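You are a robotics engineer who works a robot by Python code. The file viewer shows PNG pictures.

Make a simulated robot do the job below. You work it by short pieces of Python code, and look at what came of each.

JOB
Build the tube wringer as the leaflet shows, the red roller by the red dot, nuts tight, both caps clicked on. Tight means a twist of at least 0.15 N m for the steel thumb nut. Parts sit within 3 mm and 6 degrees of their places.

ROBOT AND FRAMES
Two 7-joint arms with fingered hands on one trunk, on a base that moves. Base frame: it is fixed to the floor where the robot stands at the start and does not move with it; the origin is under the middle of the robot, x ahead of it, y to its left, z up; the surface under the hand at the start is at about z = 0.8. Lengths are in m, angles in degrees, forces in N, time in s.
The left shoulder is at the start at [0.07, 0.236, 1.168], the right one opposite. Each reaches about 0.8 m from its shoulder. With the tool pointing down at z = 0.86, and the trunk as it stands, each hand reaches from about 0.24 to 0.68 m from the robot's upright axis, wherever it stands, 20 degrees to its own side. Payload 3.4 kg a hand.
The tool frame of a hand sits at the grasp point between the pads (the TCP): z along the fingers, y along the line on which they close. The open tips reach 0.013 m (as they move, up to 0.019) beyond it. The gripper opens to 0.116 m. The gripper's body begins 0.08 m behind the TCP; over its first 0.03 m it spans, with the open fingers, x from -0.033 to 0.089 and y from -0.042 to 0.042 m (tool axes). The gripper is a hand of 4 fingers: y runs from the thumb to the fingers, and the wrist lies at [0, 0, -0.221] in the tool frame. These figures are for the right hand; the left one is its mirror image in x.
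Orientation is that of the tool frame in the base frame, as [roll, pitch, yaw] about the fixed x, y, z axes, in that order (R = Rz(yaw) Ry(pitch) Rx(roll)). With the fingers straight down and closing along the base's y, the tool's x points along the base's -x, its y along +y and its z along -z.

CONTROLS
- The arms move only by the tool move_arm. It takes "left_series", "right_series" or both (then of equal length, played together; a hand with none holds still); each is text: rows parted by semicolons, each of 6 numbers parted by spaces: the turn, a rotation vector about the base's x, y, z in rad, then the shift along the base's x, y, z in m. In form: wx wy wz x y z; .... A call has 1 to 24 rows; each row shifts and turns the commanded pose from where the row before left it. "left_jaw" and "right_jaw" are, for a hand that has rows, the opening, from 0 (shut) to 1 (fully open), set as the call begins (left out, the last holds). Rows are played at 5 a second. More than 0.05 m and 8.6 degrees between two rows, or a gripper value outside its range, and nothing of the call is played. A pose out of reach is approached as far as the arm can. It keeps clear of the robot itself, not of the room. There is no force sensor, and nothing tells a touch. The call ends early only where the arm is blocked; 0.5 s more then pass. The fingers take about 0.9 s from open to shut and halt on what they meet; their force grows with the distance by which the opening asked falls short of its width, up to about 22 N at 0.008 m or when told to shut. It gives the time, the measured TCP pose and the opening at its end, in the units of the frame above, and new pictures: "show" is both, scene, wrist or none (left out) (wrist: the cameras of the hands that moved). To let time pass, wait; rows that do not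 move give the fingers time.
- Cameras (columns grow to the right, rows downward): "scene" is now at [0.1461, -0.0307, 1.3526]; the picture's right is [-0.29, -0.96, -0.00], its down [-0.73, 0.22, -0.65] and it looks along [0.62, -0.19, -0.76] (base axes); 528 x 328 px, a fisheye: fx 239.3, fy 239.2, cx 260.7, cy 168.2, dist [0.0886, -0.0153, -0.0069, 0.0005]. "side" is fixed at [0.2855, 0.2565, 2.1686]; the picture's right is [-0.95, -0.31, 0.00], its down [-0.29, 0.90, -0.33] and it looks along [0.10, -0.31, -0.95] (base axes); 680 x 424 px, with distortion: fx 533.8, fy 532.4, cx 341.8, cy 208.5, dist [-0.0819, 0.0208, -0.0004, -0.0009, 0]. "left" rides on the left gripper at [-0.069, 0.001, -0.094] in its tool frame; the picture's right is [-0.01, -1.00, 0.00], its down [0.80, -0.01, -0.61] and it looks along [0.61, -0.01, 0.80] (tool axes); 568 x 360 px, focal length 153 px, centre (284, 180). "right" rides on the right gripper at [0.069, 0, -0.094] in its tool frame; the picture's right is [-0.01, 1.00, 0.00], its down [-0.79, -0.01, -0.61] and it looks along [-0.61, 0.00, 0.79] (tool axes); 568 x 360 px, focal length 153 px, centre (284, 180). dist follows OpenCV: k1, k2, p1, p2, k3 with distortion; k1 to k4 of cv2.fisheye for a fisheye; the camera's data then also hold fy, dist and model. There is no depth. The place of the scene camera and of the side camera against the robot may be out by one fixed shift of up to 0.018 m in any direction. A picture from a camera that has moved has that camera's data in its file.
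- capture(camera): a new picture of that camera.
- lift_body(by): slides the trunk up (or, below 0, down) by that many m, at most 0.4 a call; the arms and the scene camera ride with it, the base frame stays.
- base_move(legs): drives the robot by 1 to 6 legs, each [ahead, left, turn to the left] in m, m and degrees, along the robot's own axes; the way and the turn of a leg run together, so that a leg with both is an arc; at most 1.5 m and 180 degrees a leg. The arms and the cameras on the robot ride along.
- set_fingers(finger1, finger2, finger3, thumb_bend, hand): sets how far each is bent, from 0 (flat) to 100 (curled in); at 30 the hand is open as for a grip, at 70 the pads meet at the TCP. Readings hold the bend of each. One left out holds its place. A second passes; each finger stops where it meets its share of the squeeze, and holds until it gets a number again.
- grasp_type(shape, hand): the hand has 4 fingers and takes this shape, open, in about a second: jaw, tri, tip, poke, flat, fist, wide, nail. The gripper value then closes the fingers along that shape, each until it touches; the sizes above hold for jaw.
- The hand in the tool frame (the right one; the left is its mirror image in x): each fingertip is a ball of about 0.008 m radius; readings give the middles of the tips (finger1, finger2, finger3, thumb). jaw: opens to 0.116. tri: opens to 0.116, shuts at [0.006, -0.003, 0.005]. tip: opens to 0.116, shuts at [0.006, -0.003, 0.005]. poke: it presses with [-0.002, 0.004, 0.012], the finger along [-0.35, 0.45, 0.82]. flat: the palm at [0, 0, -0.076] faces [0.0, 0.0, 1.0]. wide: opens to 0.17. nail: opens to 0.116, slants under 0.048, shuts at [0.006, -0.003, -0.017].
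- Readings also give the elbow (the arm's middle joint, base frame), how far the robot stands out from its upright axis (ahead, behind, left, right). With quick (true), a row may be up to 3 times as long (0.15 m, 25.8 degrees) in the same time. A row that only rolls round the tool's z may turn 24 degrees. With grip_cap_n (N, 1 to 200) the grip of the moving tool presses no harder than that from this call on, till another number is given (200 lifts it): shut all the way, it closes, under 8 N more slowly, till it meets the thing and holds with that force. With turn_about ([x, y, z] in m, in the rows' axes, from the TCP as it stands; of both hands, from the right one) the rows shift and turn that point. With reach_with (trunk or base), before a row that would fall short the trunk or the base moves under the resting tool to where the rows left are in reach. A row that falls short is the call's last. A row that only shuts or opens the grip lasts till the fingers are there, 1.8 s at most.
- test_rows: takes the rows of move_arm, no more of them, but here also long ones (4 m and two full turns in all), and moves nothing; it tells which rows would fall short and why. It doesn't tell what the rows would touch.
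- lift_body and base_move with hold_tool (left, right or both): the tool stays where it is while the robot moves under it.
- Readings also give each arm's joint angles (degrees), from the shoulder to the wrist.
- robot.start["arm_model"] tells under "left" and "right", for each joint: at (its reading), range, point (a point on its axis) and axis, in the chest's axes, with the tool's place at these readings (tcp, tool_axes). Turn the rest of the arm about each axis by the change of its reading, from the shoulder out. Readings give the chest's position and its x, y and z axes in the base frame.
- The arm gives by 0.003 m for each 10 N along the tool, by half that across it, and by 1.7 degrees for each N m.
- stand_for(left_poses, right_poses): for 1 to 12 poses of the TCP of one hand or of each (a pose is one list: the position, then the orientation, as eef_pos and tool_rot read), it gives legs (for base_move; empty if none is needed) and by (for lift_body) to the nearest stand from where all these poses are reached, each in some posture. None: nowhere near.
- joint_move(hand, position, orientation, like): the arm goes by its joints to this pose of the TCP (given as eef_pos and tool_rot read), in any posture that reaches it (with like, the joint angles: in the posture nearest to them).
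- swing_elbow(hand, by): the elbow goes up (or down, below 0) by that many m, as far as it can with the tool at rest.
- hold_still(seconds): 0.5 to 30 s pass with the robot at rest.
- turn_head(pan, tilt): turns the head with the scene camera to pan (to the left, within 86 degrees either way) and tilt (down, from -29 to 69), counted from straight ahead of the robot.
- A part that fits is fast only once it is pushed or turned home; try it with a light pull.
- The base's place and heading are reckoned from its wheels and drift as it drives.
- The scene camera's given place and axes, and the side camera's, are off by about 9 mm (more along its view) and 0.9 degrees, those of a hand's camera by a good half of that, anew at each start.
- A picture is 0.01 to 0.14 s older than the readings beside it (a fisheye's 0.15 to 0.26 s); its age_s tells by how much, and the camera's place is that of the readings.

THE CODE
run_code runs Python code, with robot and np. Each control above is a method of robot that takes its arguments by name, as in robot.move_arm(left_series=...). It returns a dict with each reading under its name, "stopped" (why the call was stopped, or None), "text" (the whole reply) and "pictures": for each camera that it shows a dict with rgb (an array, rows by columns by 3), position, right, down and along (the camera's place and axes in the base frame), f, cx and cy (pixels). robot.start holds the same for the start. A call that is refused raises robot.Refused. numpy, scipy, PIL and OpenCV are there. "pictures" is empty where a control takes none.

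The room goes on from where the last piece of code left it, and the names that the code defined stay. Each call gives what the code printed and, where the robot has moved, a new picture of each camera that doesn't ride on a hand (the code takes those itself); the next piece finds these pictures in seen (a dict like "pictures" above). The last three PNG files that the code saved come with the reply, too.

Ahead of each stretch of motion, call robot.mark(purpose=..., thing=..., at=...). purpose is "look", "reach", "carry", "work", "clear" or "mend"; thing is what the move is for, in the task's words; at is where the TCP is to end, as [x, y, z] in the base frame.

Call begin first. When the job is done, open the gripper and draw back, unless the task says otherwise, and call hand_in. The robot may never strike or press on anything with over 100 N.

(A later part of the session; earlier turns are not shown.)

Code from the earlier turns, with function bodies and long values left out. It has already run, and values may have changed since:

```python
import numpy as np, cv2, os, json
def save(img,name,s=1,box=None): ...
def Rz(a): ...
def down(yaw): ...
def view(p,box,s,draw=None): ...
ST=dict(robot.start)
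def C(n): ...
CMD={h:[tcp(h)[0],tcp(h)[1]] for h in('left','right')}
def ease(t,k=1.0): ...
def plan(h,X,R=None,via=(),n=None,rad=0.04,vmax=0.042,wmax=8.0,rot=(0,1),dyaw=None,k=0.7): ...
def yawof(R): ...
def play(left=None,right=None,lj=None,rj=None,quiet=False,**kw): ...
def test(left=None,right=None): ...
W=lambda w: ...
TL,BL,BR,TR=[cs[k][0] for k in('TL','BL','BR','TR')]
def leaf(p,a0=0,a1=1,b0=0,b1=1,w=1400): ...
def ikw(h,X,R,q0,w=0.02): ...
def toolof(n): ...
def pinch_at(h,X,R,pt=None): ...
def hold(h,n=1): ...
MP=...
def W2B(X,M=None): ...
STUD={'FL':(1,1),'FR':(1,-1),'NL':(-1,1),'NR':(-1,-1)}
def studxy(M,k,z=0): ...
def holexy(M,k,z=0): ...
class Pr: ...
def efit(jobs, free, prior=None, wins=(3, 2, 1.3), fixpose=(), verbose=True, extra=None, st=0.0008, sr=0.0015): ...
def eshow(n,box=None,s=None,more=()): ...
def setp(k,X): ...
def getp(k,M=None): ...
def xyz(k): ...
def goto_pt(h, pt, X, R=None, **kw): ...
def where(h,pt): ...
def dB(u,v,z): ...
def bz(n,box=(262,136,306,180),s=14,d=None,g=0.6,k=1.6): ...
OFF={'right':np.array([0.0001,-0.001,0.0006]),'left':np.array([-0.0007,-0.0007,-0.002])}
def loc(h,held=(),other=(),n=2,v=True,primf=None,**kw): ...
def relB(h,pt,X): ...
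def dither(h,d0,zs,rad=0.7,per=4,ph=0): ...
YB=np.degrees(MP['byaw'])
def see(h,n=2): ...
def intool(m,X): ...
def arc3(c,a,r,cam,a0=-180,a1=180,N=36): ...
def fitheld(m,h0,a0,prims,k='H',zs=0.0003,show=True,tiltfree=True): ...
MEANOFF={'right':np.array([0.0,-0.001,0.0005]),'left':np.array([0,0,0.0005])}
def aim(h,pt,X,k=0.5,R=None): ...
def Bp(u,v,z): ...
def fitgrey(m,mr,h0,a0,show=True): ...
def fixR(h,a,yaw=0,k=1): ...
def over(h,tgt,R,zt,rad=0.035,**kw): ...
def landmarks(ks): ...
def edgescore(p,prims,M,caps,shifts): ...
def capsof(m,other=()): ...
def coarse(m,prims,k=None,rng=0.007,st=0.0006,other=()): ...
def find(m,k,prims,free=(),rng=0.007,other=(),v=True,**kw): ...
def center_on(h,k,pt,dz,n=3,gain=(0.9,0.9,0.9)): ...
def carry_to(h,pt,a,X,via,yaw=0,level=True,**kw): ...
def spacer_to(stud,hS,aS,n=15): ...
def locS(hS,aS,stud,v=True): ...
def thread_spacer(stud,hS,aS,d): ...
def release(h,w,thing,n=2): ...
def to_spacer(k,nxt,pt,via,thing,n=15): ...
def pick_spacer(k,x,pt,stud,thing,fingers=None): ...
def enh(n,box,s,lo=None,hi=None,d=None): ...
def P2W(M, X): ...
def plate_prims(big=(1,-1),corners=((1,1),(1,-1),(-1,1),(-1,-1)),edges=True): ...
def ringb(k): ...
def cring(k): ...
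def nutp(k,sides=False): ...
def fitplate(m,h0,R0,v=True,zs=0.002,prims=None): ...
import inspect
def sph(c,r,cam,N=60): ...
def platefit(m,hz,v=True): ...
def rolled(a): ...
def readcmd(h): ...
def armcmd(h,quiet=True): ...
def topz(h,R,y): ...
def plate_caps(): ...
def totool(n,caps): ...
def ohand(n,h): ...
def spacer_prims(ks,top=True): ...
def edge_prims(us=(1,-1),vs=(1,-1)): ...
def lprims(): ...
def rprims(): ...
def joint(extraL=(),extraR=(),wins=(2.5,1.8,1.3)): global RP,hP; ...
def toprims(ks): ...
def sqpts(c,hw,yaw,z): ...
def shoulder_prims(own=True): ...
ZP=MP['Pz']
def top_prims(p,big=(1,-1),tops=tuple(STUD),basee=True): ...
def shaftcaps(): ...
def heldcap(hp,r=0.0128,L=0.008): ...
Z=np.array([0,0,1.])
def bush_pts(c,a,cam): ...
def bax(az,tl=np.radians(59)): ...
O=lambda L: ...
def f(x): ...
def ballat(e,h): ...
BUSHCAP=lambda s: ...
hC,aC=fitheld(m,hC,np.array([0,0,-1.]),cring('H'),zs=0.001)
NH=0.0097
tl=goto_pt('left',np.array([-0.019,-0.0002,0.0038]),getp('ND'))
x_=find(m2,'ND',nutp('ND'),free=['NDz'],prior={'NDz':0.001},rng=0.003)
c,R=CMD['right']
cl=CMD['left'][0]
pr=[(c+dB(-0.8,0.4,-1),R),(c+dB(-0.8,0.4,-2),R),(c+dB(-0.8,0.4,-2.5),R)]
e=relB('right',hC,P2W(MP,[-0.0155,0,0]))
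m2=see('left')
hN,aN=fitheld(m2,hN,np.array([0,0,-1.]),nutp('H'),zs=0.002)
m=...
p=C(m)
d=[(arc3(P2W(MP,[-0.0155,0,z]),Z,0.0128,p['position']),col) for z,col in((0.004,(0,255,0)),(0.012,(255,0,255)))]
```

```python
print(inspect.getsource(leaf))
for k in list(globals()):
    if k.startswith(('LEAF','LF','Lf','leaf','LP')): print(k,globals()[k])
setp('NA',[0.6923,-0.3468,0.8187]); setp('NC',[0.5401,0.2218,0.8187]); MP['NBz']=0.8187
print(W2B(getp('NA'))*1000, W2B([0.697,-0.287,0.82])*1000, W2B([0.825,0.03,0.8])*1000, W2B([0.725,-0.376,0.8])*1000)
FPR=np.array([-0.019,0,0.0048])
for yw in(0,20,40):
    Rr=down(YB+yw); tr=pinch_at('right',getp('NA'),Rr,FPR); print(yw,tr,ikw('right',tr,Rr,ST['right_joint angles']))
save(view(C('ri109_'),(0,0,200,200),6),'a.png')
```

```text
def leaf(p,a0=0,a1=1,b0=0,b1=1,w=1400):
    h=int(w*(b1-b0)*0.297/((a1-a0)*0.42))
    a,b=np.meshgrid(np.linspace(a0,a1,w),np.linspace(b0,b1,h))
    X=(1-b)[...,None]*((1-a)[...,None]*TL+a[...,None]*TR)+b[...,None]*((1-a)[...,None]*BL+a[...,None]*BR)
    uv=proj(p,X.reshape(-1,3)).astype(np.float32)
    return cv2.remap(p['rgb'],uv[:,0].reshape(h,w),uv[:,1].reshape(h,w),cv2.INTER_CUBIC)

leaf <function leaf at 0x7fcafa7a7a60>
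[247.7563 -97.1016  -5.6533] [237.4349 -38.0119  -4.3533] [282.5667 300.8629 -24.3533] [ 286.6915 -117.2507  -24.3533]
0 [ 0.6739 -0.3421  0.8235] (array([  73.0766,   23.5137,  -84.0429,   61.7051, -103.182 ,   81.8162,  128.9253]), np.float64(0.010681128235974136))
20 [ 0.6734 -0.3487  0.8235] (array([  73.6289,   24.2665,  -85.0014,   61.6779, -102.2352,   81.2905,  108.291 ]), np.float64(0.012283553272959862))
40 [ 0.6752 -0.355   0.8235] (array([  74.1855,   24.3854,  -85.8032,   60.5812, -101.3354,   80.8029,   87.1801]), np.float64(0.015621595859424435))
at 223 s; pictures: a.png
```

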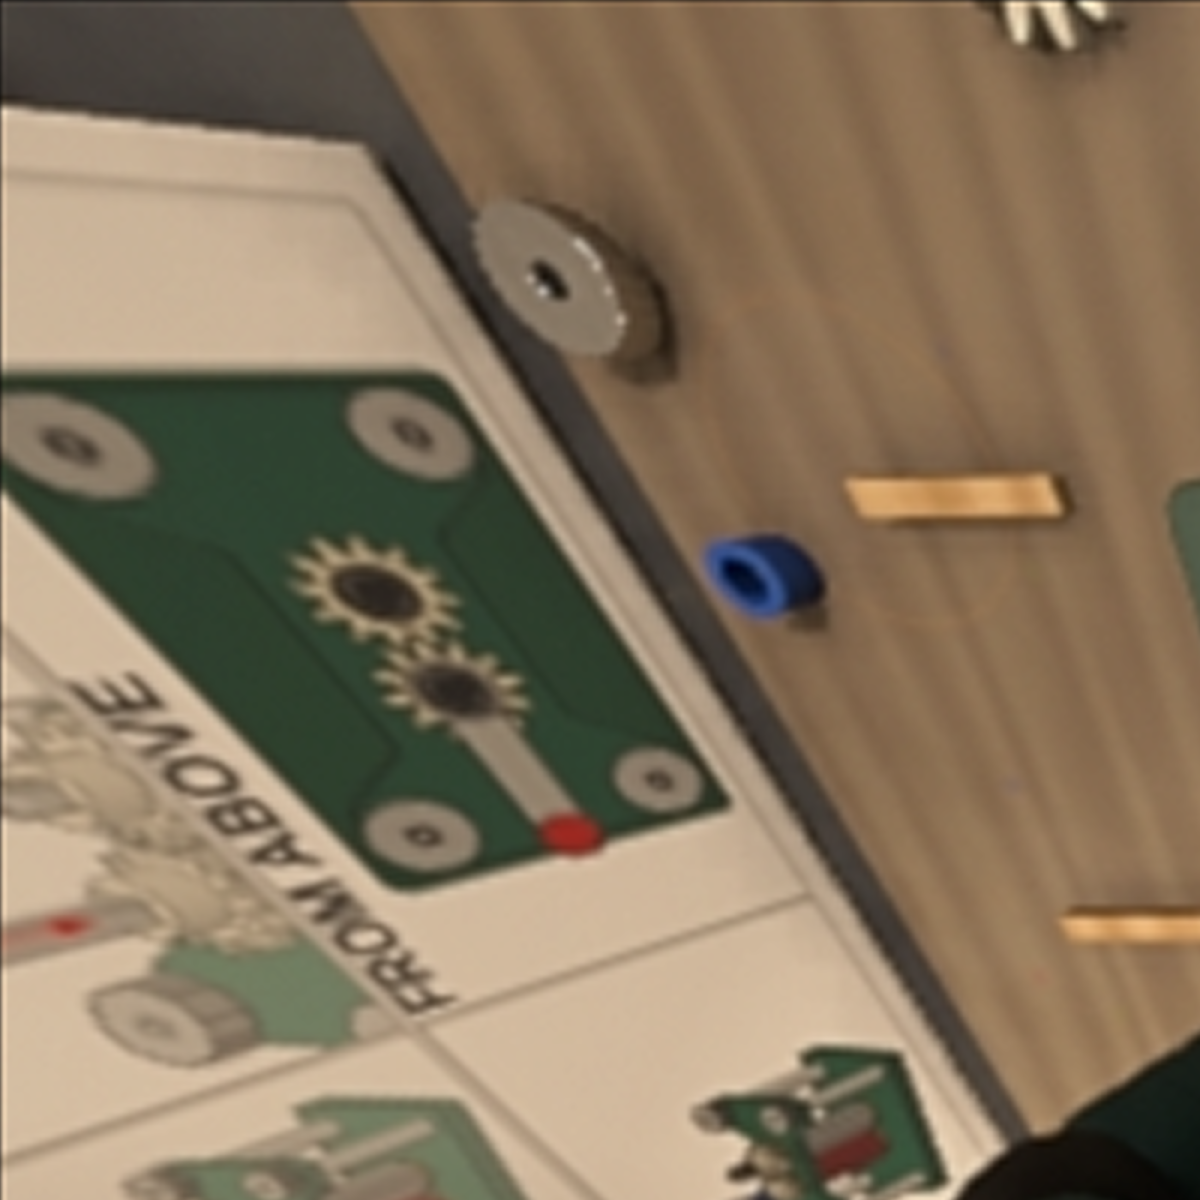

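```python
print([(W2B(x)*1000).round(0) for x in(TL,TR,BL,BR)])
NUTS=[]
def asm():
    o=shaftcaps()+BUSHCAP(1)+BUSHCAP(-1)
    for k in NUTS:
        for a in np.arange(0,6.28,1.047): X=studxy(MP,k)+0.007*np.array([np.cos(a),np.sin(a),0]); o.append((np.r_[X[:2],ZP+0.003],np.r_[X[:2],ZP+0.006],0.007,0.007))
    return o
def aprims(p,skip=()):
    o=top_prims(p,big=(),tops=[k for k in STUD if k not in NUTS and k not in skip])
    for s in(1,-1): o.append(Pr('bush',lambda M,c,s=s:arc3(P2W(M,[s*0.0155,0,0.0038]),Z,0.0128,c,-100,100,24),sig=0.8,own=True))
    return o
def nutcap(hp):
    return [(hp+[0.007*np.cos(a),0.007*np.sin(a),0.003],hp+[0.007*np.cos(a),0.007*np.sin(a),0.007],0.0068,0.0068) for a in np.arange(0,6.28,0.785)]
c=CMD['right'][0]; Rr=down(YB+20); tr=pinch_at('right',getp('NA'),Rr,FPR); tr[2]=0.858
pr=plan('right',tr,Rr,via=[np.r_[c[:2],0.99],np.r_[tr[:2]+[-0.05,0.01],0.96]],rad=0.035,n=18,rot=(0.22,1))
hN=np.array([-0.0191,-0.0001,0.0046]); aN=np.array([0,0,-1.]); MEANOFF['left']=np.array([-0.0012,-0.0004,0.0015])
XN=np.r_[studxy(MP,'NR')[:2],0.926]
pl=carry_to('left',hN,aN,XN,via=[Bp(20,200,0.95)*0+Bp(0.02,0.20,0.96),Bp(-0.033,0.04,0.985),np.r_[XN[:2],0.975]],yaw=12,rad=0.04,n=19,level=False)
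pl=hold('left',3)+pl
for i in range(22):
    a=pl[i]; b=pr[min(i,17)]; print(i,(W2B(a[0]+a[1]@hN)*1000).round(0),round(yawof(a[1])-YB),(W2B(b[0])*1000).round(0),round(yawof(b[1])-YB))
test(left=pl,right=pr+[pr[-1]]*4)
```

```text
[array([430., 300., 235.]), array([ 434., -116.,  236.]), array([282., 302., -25.]), array([ 287., -117.,  -26.])]
0 [ 33. 230.   5.] 150 [ 0. 38. 95.] 90
1 [ 33. 230.   5.] 150 [  0.  38. 108.] 90
2 [ 33. 230.   5.] 150 [  0.  38. 126.] 90
3 [ 32. 228.  14.] 150 [  3.  36. 147.] 90
4 [ 31. 225.  27.] 151 [ 17.  24. 161.] 88
5 [ 30. 222.  45.] 151 [ 38.   8. 159.] 84
6 [ 28. 217.  65.] 152 [ 60. -10. 156.] 80
7 [ 26. 213.  89.] 152 [ 83. -29. 152.] 74
8 [ 23. 205. 113.] 153 [106. -47. 148.] 68
9 [ 16. 186. 133.] 154 [129. -66. 144.] 62
10 [  7. 159. 141.] 155 [152. -85. 140.] 55
11 [ -2. 131. 145.] 156 [ 174. -100.  131.] 48
12 [-12. 102. 150.] 156 [ 191. -105.  111.] 42
13 [-21.  73. 154.] 157 [ 202. -105.   90.] 36
14 [-28.  44. 157.] 158 [ 212. -105.   70.] 30
15 [-31.  16. 156.] 159 [ 220. -104.   54.] 26
16 [-32. -10. 154.] 160 [ 226. -104.   42.] 22
17 [-32. -34. 150.] 160 [ 230. -104.   34.] 20
18 [-32. -52. 139.] 161 [ 230. -104.   34.] 20
19 [-32. -57. 123.] 161 [ 230. -104.   34.] 20
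20 [-32. -57. 109.] 162 [ 230. -104.   34.] 20
21 [-32. -57. 100.] 162 [ 230. -104.   34.] 20
every row is in reach
left fingertips at the last pose, as now bent (base frame): [[0.421, -0.255, 0.924], [0.456, -0.271, 0.926], [0.471, -0.248, 0.926], [0.441, -0.224, 0.924]]
right fingertips at the last pose, as now bent (base frame): [[0.653, -0.326, 0.854], [0.691, -0.326, 0.855], [0.695, -0.369, 0.855], [0.658, -0.376, 0.855]]
at 223 s; pictures: scene, side
```

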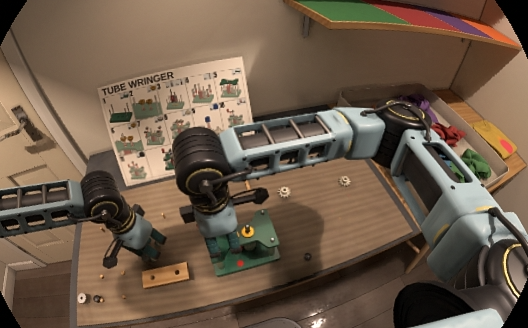

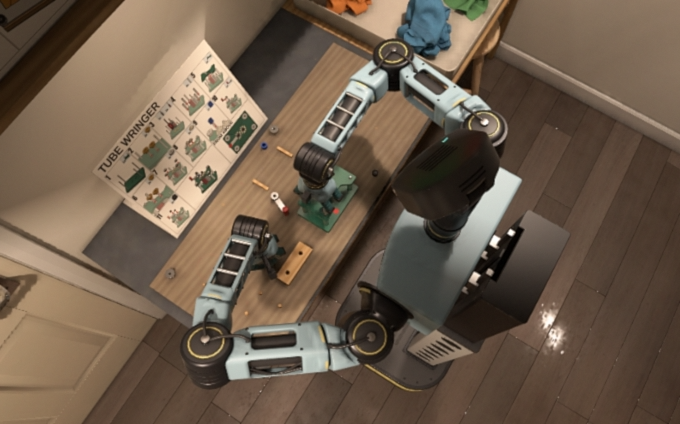

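```python
robot.mark(purpose='carry',thing='thumb nut',at=pl[-1][0].tolist())
play(left=pl,right=pr)
m=see('right'); x_=find(m,'NA',nutp('NA'),free=['NAz'],prior={'NAz':0.001},rng=0.008)
save(bz(m,(234,130,334,230),8,[(q.fn(MP,C(m)['position']),(0,255,255)) for q in nutp('NA')],k=1,g=0.8),'c.png')
m2=see('left'); hN,aN=fitheld(m2,hN,np.array([0,0,-1.]),nutp('H'),zs=0.001)
save(bz(m2,(256,126,310,180),14,[(q.fn(MP,C(m2)['position']),(0,255,255)) for q in nutp('H')],k=1,g=0.7),'b.png')
m2=loc('left',nutcap(hN),asm(),primf=lambda p:aprims(p,skip=('NR',))); print('nut rel stud',relB('left',hN,studxy(MP,'NR',MP['sz'])))
save(eshow(m2),'a.png')
```

```text
["left joints allow a turn about the tool's z of: [340.0, -10.0]", "right joints allow a turn about the tool's z of: [60.0, -280.0]"]
left t=229.1 [ 0.4465 -0.2506  0.9276] yaw 147.4 err mm [-0.9 -1.6 -1.5] deg [-0.   0.1 -0.2] w 0.0195 q [108, -7, -107, 94, -73, 71, 166] chest z 1.1698
right t=229.1 [ 0.6783 -0.3493  0.8601] yaw 5.5 err mm [ 4.9 -0.6  2.1] deg [-0.   0.  -0.1] w 0.0353 q [76, 25, -82, 65, -102, 86, 110] chest z 1.1698
NAx=688.79(0.38) NAy=-344.16(0.10) NAz=819.70(0.57)
ri144_  NA_onr:40/0.08 NA_onb:16/0.05
NA coarse [-3.2  2.8] in tool [-13.1    3.17  39.59]
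Hx=430.19(0.29) Hy=-239.85(0.24) Hz=924.15(0.79) Htx=-1.60(1.42) Hty=0.03(1.48)
le145_  H_onr:29/0.23 H_onb:16/0.69
in tool [-19.76   0.59   4.46] tilt uv [-1.6 -0.4]

le146_ pert [-0.07 -0.39  0.65] [ 0.03  0.12 -0.07] sd [0.23 0.25 0.24] pw:26/0.06 pa:19/0.11 pb:31/0.32 psh:33/0.12 topFL:12/0.42 topNL:13/0.38 eu-1:56/0.13 ev1:5/0.53
le146_ score 233 true-cmd [-0.29 -2.1   0.35]
nut rel stud [ 0.4823 -1.8121 16.6891]
at 229 s; pictures: scene, side, c.png, b.png, a.png
```

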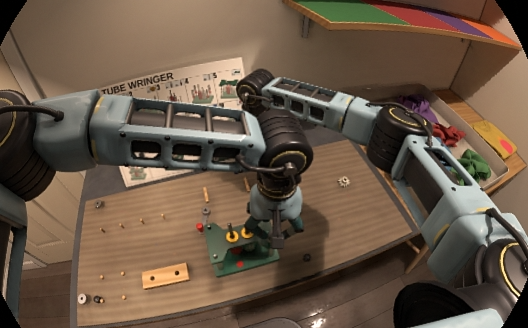

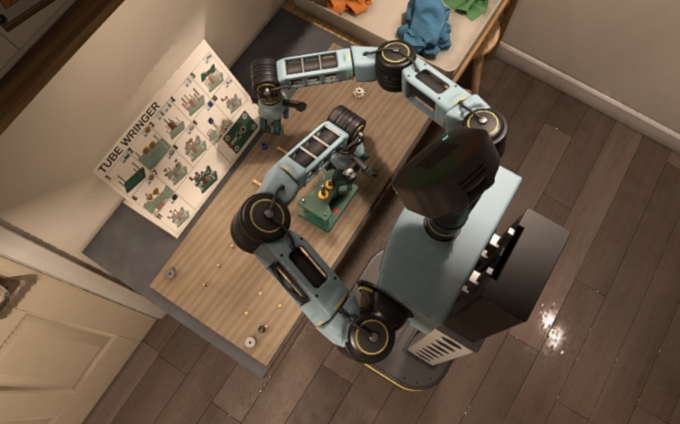

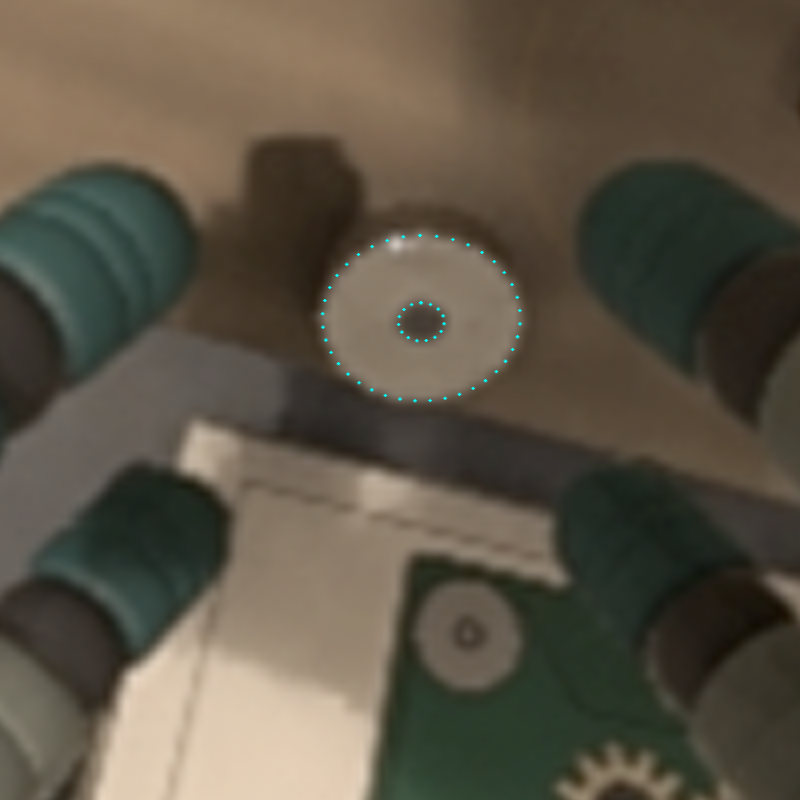

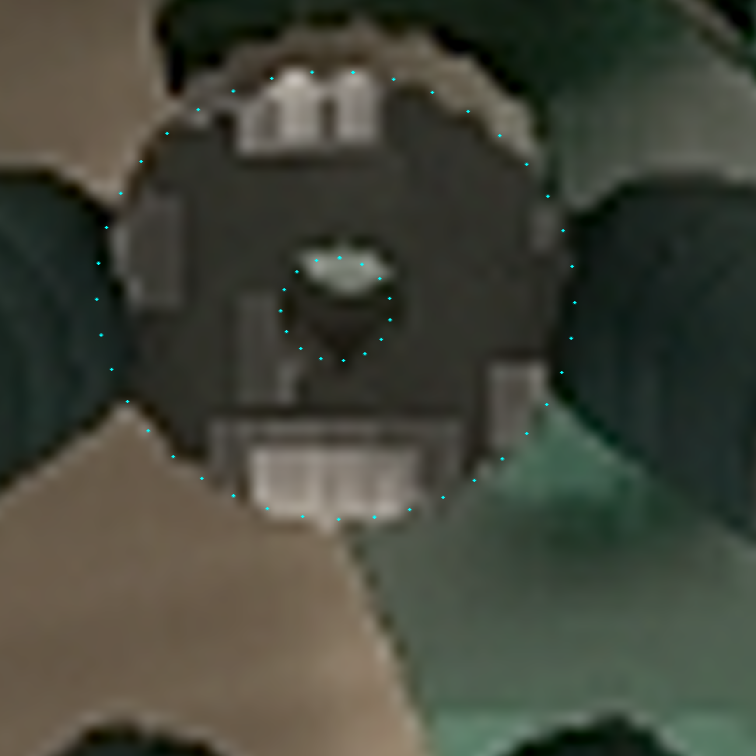

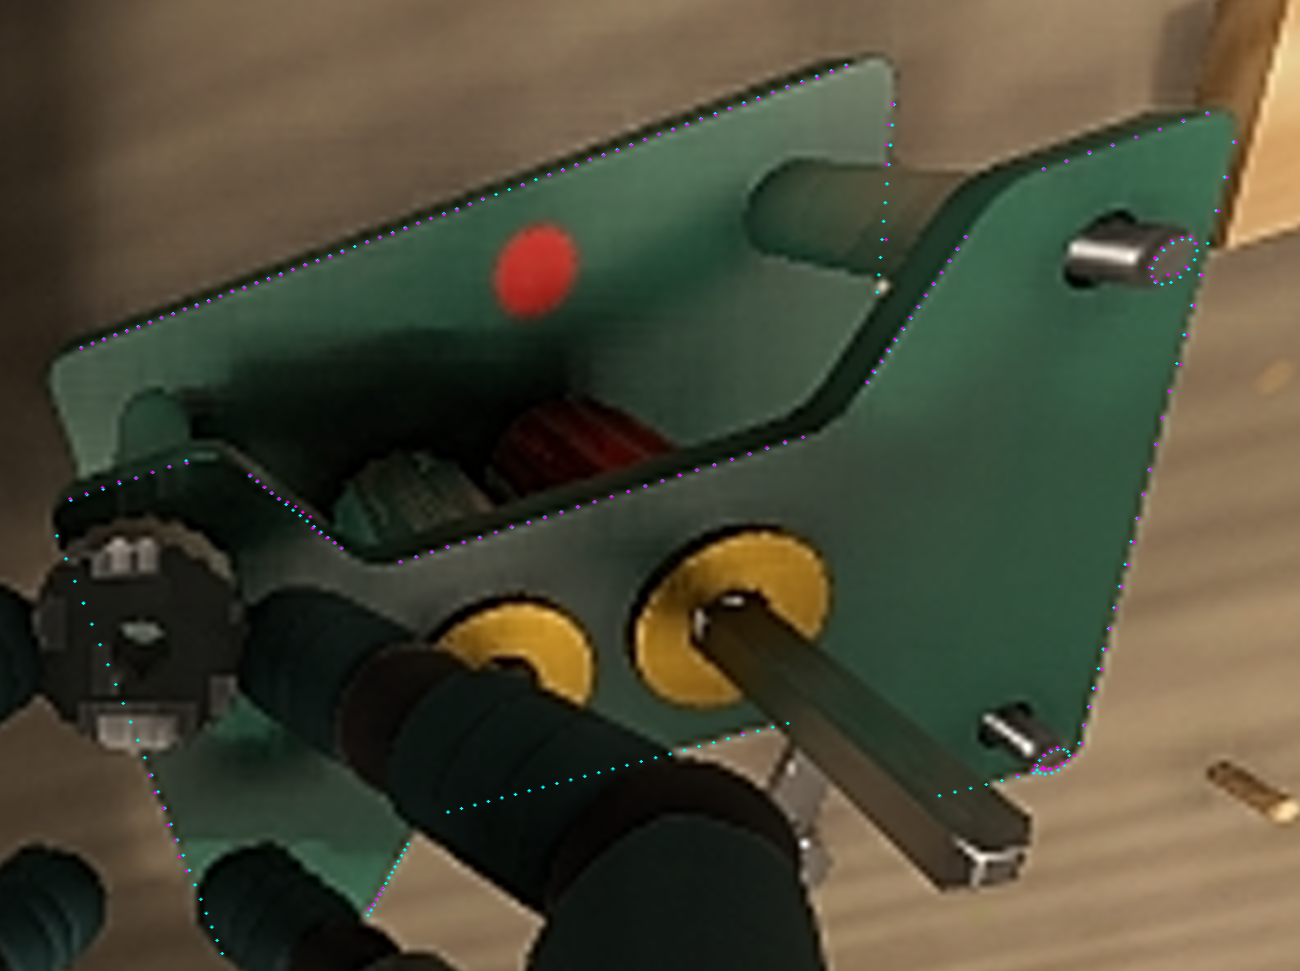

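```python
STT=lambda k: studxy(MP,k,MP['sz'])
tl=aim('left',hN,STT('NR')+[0,0,NH+0.0015],k=0.3)
tr=goto_pt('right',np.array([-0.019,0,0.0042]),getp('NA'))+OFF['right']*[0.4,0,0]
play(left=plan('left',tl,via=[np.r_[tl[:2],CMD['left'][0][2]-0.001]],n=5,rad=0.002,k=0.3),right=plan('right',tr,via=[np.r_[tr[:2],0.845]],n=7,rad=0.005))
m=see('right'); x_=find(m,'NA',nutp('NA'),free=['NAz'],prior={'NAz':0.0015},rng=0.005)
save(bz(m,(234,130,334,230),8,[(q.fn(MP,C(m)['position']),(0,255,255)) for q in nutp('NA')],k=1,g=0.8),'c.png')
def nloc(h,k,hp,v=False):
    mm=loc(h,nutcap(hp),asm(),primf=lambda p:aprims(p,skip=(k,)),v=v); e=relB(h,hp,STT(k)); print('nut rel stud',e.round(2),'yaw %.1f'%(yawof(toolof(mm)[1])-YB)); return mm,e
m2,e=nloc('left','NR',hN)
```

```text
["left joints allow a turn about the tool's z of: [340.0, -10.0]", "right joints allow a turn about the tool's z of: [60.0, -280.0]"]
left t=230.9 [ 0.449  -0.2492  0.9219] yaw 147.4 err mm [ 1.3 -1.6 -0.7] deg [ 0.1  0.1 -0.2] w 0.0194 q [107, -7, -107, 94, -73, 70, 166] chest z 1.1698
right t=230.9 [ 0.669  -0.3465  0.8252] yaw 5.5 err mm [ 0.7 -0.5  2.6] deg [-0.   0.  -0.1] w 0.0353 q [73, 25, -84, 65, -104, 82, 110] chest z 1.1698
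NAx=688.92(0.45) NAy=-344.66(0.09) NAz=820.27(0.46)
ri147_  NA_onr:40/0.09 NA_onb:16/0.06
NA coarse [ 0.4 -0.2] in tool [-20.44  -0.27   3.81]
le148_ score 244 true-cmd [ 0.17 -2.27  0.01]
nut rel stud [ 0.88 -0.46  9.85] yaw 161.7
at 231 s; pictures: scene, side, c.png
```

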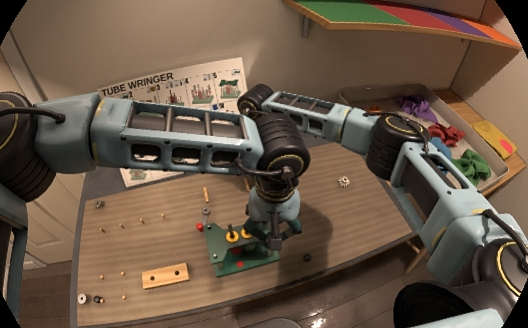

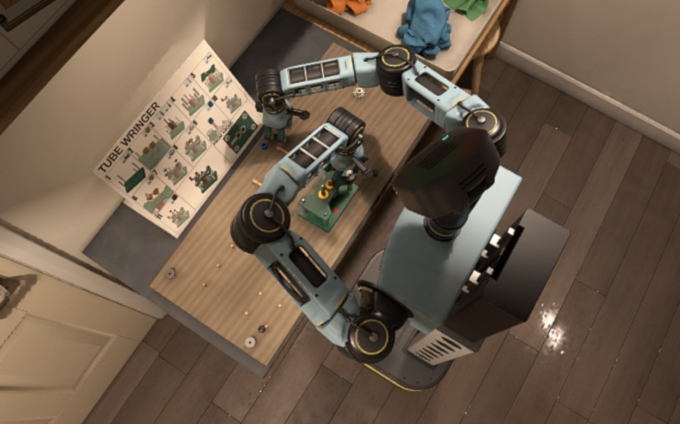

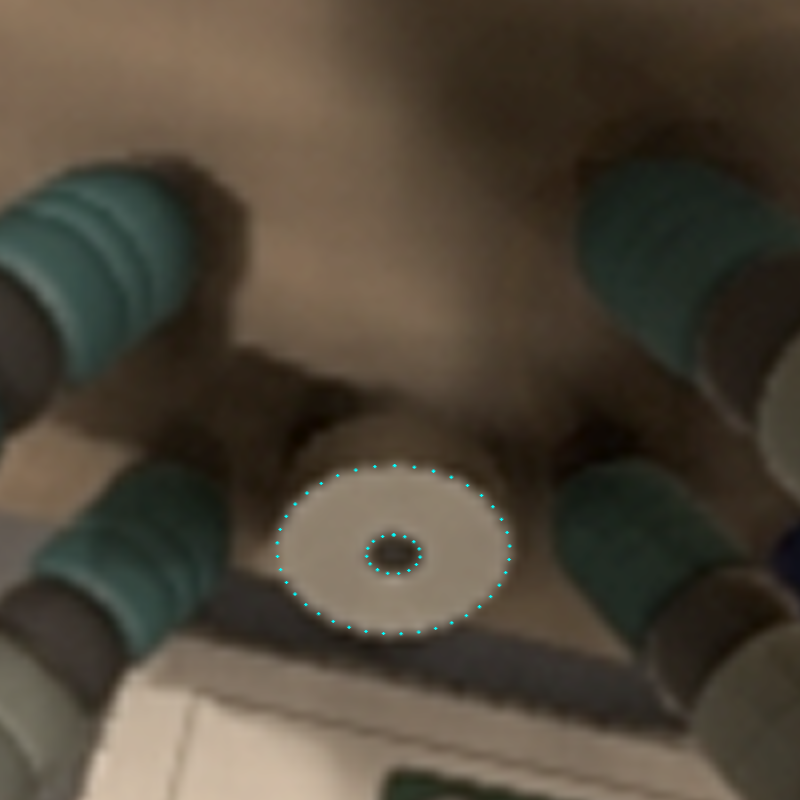

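```python
c,R=CMD['left']; d0=(-e[0]*0.9,-e[1]*0.9)
rows=[(c+dB(*d0,0),R)]*2+dither('left',d0,[-1,-2,-3,-4],rad=0.25)
cr,Rr=CMD['right']
robot.mark(purpose='carry',thing='thumb nut',at=rows[-1][0].tolist())
play(left=rows,right=plan('right',cr+Rr@np.array([-0.0016,-0.0002,0.0003]),n=3,k=0.3))
m=see('right'); x_=find(m,'NA',nutp('NA'),free=['NAz'],prior={'NAz':0.0015},rng=0.003)
m2,e=nloc('left','NR',hN); h2,a2=fitheld(m2,hN,np.array([0,0,-1.]),nutp('H'),zs=0.002); print((W2B(getp('H'))-W2B(STT('NR')))*1000, ST['left_fingertips'])
save(bz(m2,(256,120,310,180),16,[(q.fn(MP,C(m2)['position']),(0,255,255)) for q in nutp('H')],k=1,g=0.7),'b.png')
```

```text
["left joints allow a turn about the tool's z of: [340.0, -10.0]", "right joints allow a turn about the tool's z of: [60.0, -280.0]"]
left t=232.6 [ 0.4476 -0.2476  0.9186] yaw 147.4 err mm [ 0.6 -0.6  0. ] deg [ 0.1  0.1 -0.2] w 0.0194 q [107, -7, -108, 94, -74, 70, 167] chest z 1.1698
right t=232.6 [ 0.6703 -0.347   0.8246] yaw 5.5 err mm [ 0.4 -0.9  2.3] deg [-0.   0.  -0.1] w 0.0353 q [73, 25, -84, 64, -104, 82, 110] chest z 1.1698
NAx=689.39(0.44) NAy=-344.49(0.09) NAz=820.24(0.46)
ri149_  NA_onr:39/0.09 NA_onb:16/0.11
NA coarse [ 0.6 -0. ] in tool [-19.19   0.34   3.08]
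le150_ score 242 true-cmd [ 0.3  -2.4  -0.03]
nut rel stud [ 0.24 -0.15  5.84] yaw 161.8
Hx=430.40(0.41) Hy=-239.11(0.32) Hz=914.47(1.12) Htx=-0.83(1.70) Hty=-0.37(1.54)
le150_  H_onr:26/0.11 H_onb:15/0.54
in tool [-19.79   0.44   4.18] tilt uv [-0.7 -0.6]
[0.2555 0.0069 6.1232] [[-0.0189, 0.0195, 0.005], [0.0192, 0.0135, 0.0022], [0.0186, -0.0138, 0.0041], [-0.0187, -0.0185, 0.0037]]
at 233 s; pictures: scene, side, b.png
```

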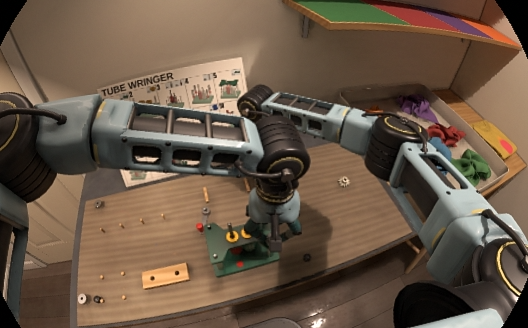

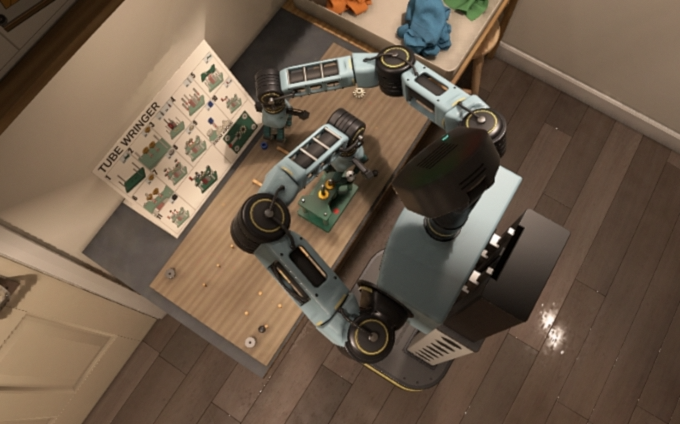

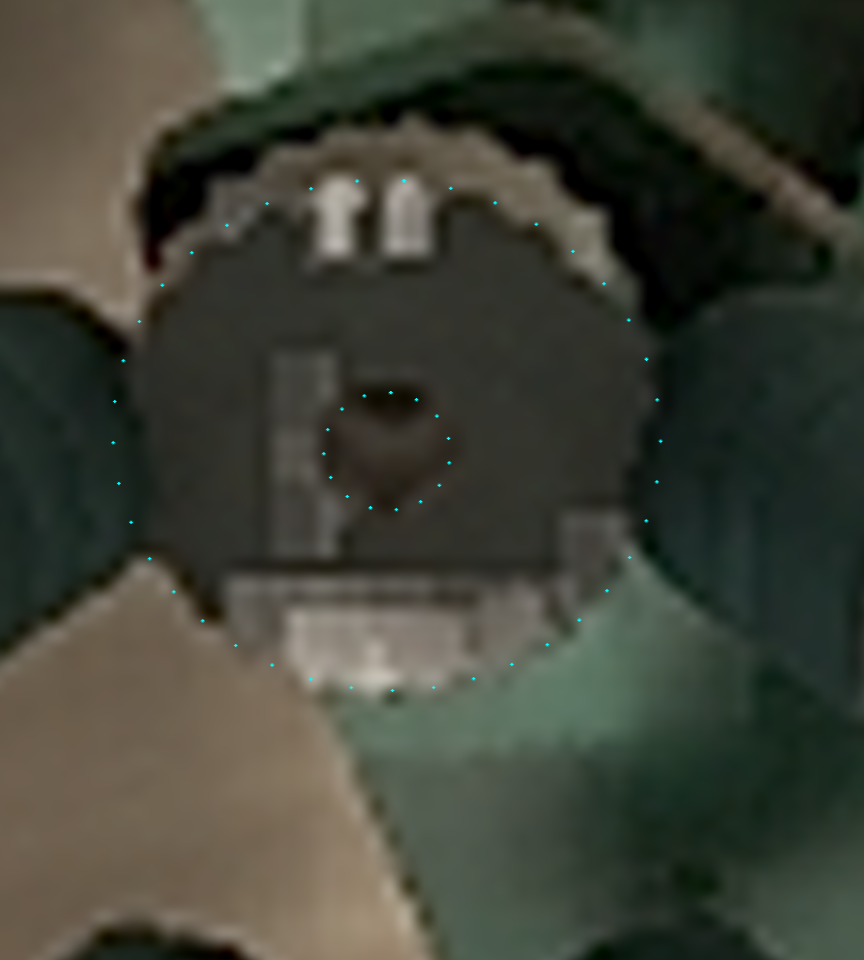

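```python
c,R=CMD['left']
rows=[(c+dB(-0.2,0.1,z),R) for z in(-1,-2,-3,-3)]
play(left=rows,right=hold('right',1),rj=W(0.019)); print(ST['right_fingertips'])
m=see('right'); x_=find(m,'NA',nutp('NA'),free=['NAz'],prior={'NAz':0.0015},rng=0.003); hA=x_
m2,e=nloc('left','NR',hN); h2,a2=fitheld(m2,hN,np.array([0,0,-1.]),nutp('H'),zs=0.002); print((W2B(getp('H'))-W2B(STT('NR')))*1000, ST['left_fingertips'])
save(bz(m2,(256,120,310,180),16,[(q.fn(MP,C(m2)['position']),(0,255,255)) for q in nutp('H')],k=1,g=0.7),'b.png')
save(bz(m,(244,150,324,230),10,[(q.fn(MP,C(m)['position']),(0,255,255)) for q in nutp('NA')],k=1,g=0.8),'c.png')
```

```text
["left joints allow a turn about the tool's z of: [340.0, -10.0]", "right joints allow a turn about the tool's z of: [60.0, -280.0]"]
left t=233.9 [ 0.4468 -0.2485  0.9159] yaw 147.5 err mm [-0.1 -1.6  0.3] deg [ 0.   0.2 -0.1] w 0.019 q [107, -7, -108, 94, -74, 70, 167] chest z 1.1698
right t=233.9 [ 0.6701 -0.3471  0.8245] yaw 5.5 err mm [ 0.2 -1.   2.2] deg [-0.   0.  -0.1] w 0.0197 q [73, 25, -84, 64, -104, 82, 110] chest z 1.1698
[[0.0184, 0.0143, 0.0036], [-0.0187, 0.0195, 0.0052], [-0.0197, -0.0195, 0.0045], [0.0188, -0.0158, 0.0038]]
NAx=689.16(0.48) NAy=-345.44(0.10) NAz=820.68(0.51)
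ri151_  NA_onr:32/0.07 NA_onb:16/0.09
NA coarse [-0.  -1.2] in tool [-18.98  -0.54   2.57]
le152_ score 225 true-cmd [ 0.61 -2.05  0.64]
nut rel stud [0.25 0.37 3.5 ] yaw 161.8
Hx=431.06(0.40) Hy=-239.80(0.30) Hz=911.19(1.06) Htx=0.91(1.51) Hty=-1.45(1.42)
le152_  H_onr:27/0.16 H_onb:16/0.45
in tool [-18.72   1.16   5.1 ] tilt uv [ 1.2 -1.2]
[ 1.058  -0.4945  2.8497] [[-0.0192, 0.0201, 0.0057], [0.0188, 0.0152, 0.0045], [0.0191, -0.0152, 0.0047], [-0.0186, -0.0178, 0.0052]]
at 234 s; pictures: scene, side, b.png, c.png
```

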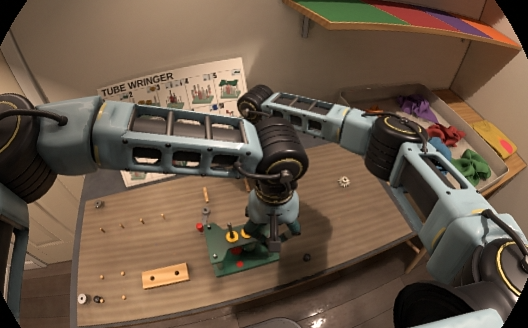

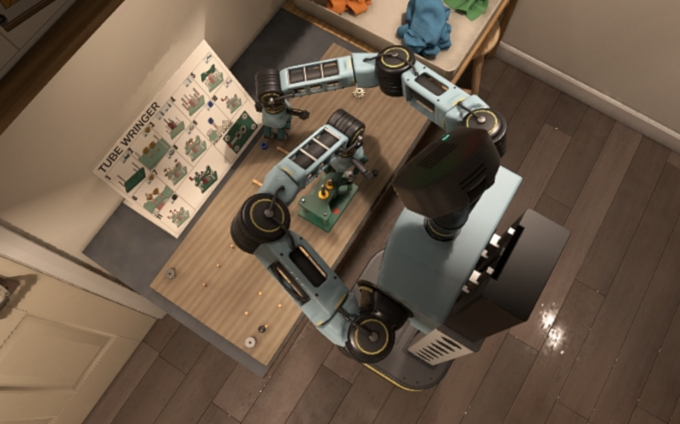

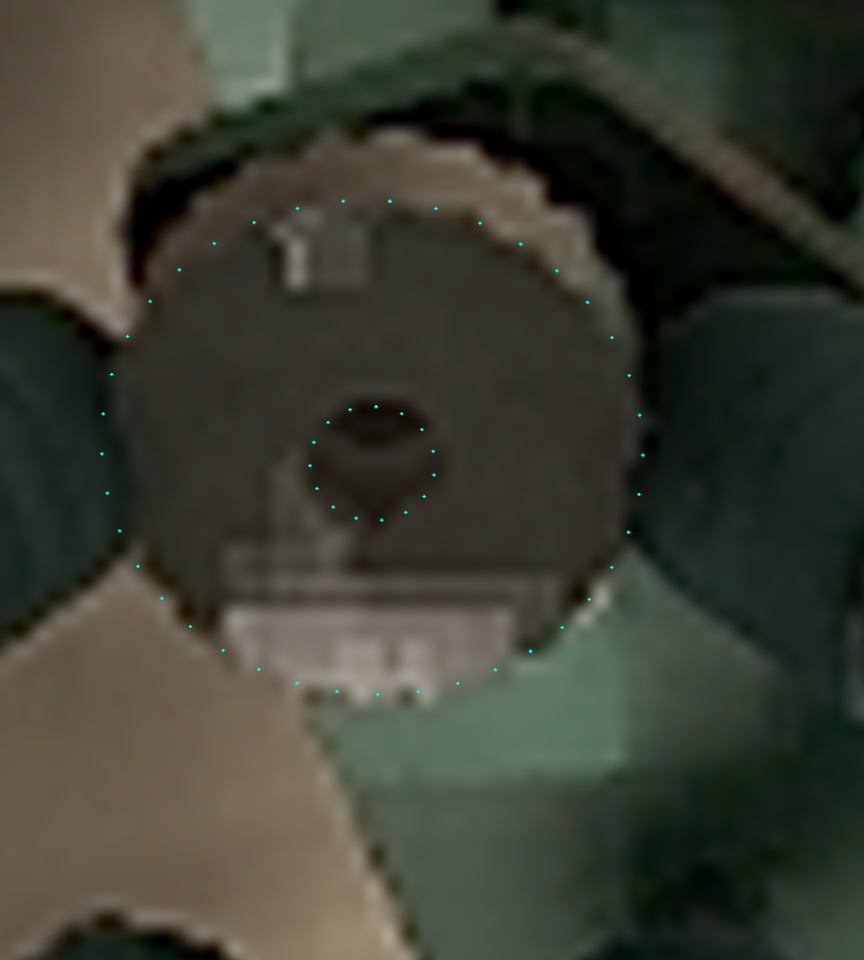

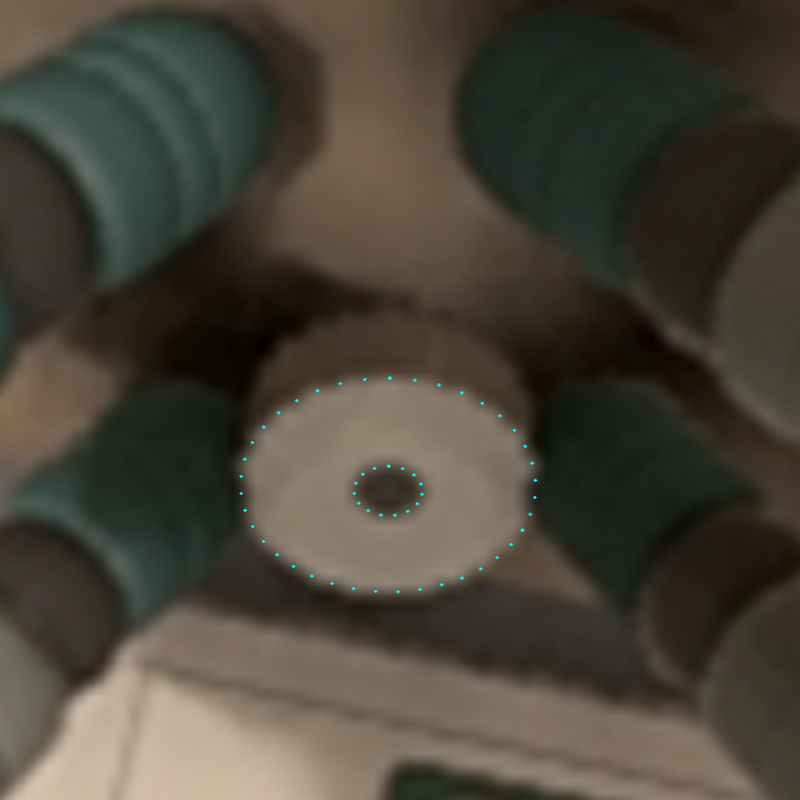

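```python
def orbit(h,hp,deg,d=(0,0,0),n=None,wmax=8.3,k=0.25,frm=None):
    c,R=CMD[h] if frm is None else frm; P=c+R@hp
    if n is None: n=int(np.ceil(abs(deg)*(1+0.5*k)/wmax))
    out=[]
    for i in range(1,n+1):
        s=ease(i/n,k); Rn=Rz(deg*s)@R; out.append((P+dB(*d)*s-Rn@hp,Rn))
    return out
def nutfit(mm,k,z0=None,v=True):
    # nut on its stud: centre free by 0.5 mm, height free
    setp('H',np.r_[STT(k)[:2],MP['Hz'] if z0 is None else z0]); MP.update(Htx=0,Hty=0)
    best=None
    for dz in np.arange(-0.004,0.0041,0.0005):
        sc=edgescore(C(mm),nutp('H'),MP,capsof(mm,()),np.array([[0,0,dz]]))[0]
        if best is None or sc>best[0]: best=(sc,dz)
    MP['Hz']+=best[1]
    efit({mm:(nutp('H'),)},xyz('H'),prior=dict(Hx=0.0002,Hy=0.0002,Hz=0.003),fixpose=[mm],wins=(1.5,1.2),verbose=False)
    x=intool(mm,getp('H'))
    if v: print('nut top over plate %.2f'%((MP['Hz']-ZP)*1000),'rel stud',((W2B(getp('H'))-W2B(STT(k)))*1000).round(2)[:2],'in tool',(x*1000).round(2))
    return x
x0=nutfit(m2,'NR')
robot.mark(purpose='work',thing='thumb nut',at=CMD['left'][0].tolist())
hp=np.array([-0.0192,0.0005,0.0046])
play(left=orbit('left',hp,-90,(0,0,-0.8)),lj=W(0.016),grip_cap_n=200); print(ST['left_fingertips'])
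m2,e=nloc('left','NR',hp); x1=nutfit(m2,'NR')
save(eshow(m2),'b.png'); save(C(m2)['rgb'],'a.png',2)
```

```text
nut top over plate 15.10 rel stud [0.18 0.05] in tool [-19.73   0.92   3.58]
["left joints allow a turn about the tool's z of: [250.0, -90.0]"]
left t=237.2 [ 0.4208 -0.2552  0.9163] yaw 57.5 err mm [ 0.3 -1.7  1.5] deg [ 0.3 -0.2 -0.1] w 0.0181 q [101, -9, -103, 95, -80, 75, 82] chest z 1.1698
[[-0.0191, 0.0175, 0.0043], [0.0194, 0.0073, 0.0007], [0.0187, -0.0077, 0.0005], [-0.017, -0.0177, 0.004]]
le153_ score 149 true-cmd [-0.69 -2.29  0.84]
nut rel stud [-0.39 -0.34  2.71] yaw 72.0
nut top over plate 16.28 rel stud [ 0.1  -0.36] in tool [-19.34   0.04   1.76]
at 237 s; pictures: scene, side, b.png, a.png
```

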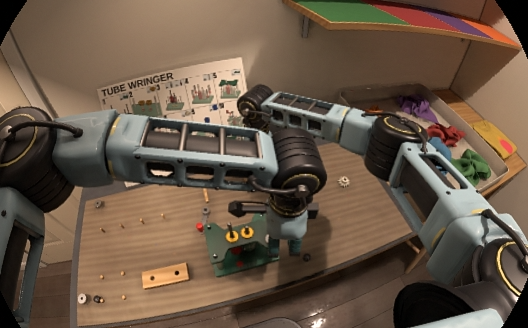

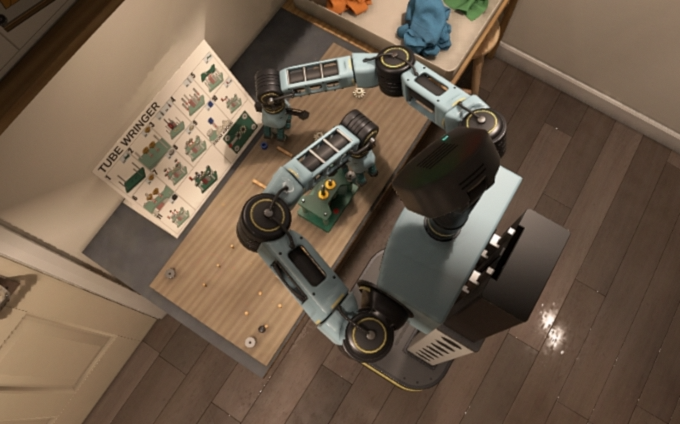

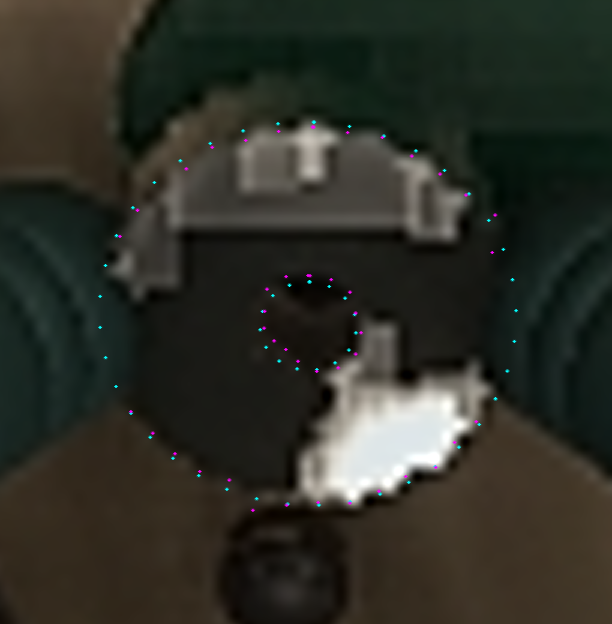

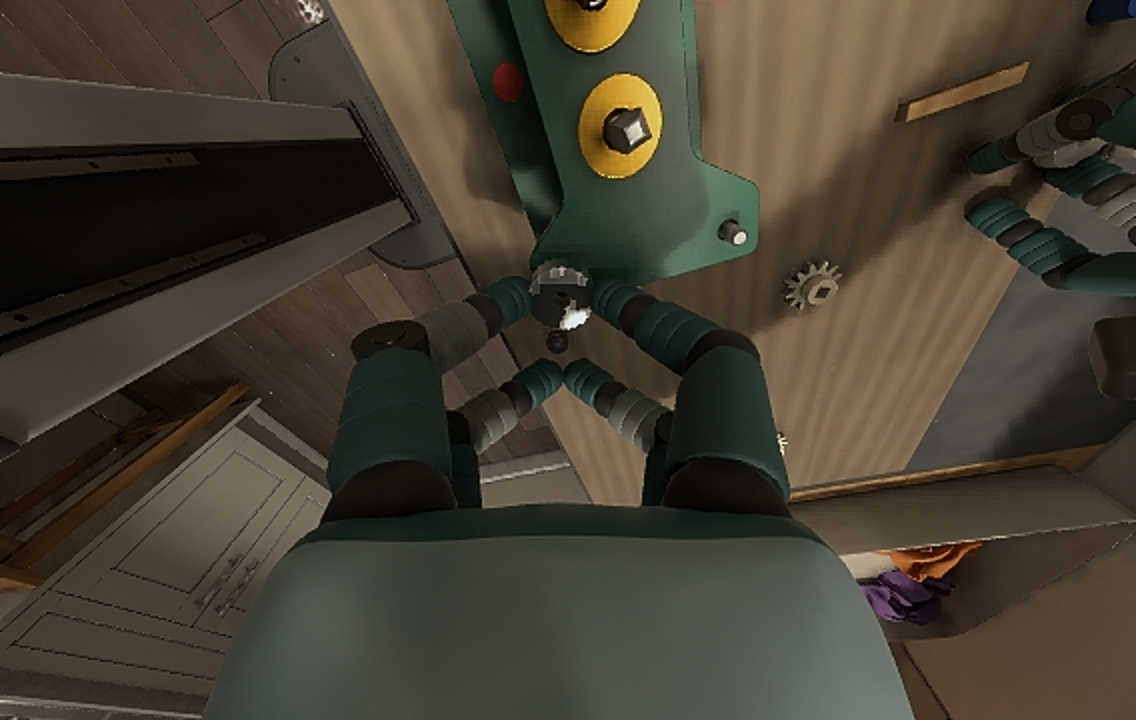

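```python
pl=orbit('left',hp,-140,(0.2,0.2,-1.0)); test(left=pl)
play(left=pl); print(ST['left_fingertips'])
m2,e=nloc('left','NR',hp,v=True); save(eshow(m2),'a.png'); x1=nutfit(m2,'NR')
save(eshow(m2),'b.png')
```

```text
every row is in reach
left fingertips at the last pose, as now bent (base frame): [[0.448, -0.235, 0.908], [0.432, -0.199, 0.911], [0.418, -0.201, 0.911], [0.414, -0.239, 0.909]]
["left joints allow a turn about the tool's z of: [110.0, -230.0]"]
left t=241.5 [ 0.4271 -0.2187  0.9138] yaw -82.5 err mm [-0.5 -0.8  0. ] deg [-0.2  0.2 -0.1] w 0.0188 q [97, 0, -100, 104, -86, 78, -56] chest z 1.169
[[-0.0191, 0.0175, 0.0043], [0.0194, 0.0073, 0.0007], [0.0185, -0.0073, 0.0013], [-0.0192, -0.0185, 0.0045]]

le154_ pert [0.7  1.64 2.04] [-0.09  0.01  0.04] sd [0.25 0.22 0.28] pw:17/0.08 pa:9/0.05 pb:21/0.29 psh:17/0.15 topFR:16/0.18 eu1:14/0.26 eu-1:18/0.19 ev-1:27/0.31
le154_ score 149 true-cmd [ 0.45 -0.87  1.2 ]
nut rel stud [0.48 1.45 2.09] yaw -68.2
nut top over plate 15.85 rel stud [-0.08  0.17] in tool [-20.19  -0.5    1.57]
at 242 s; pictures: scene, side, a.png, b.png
```

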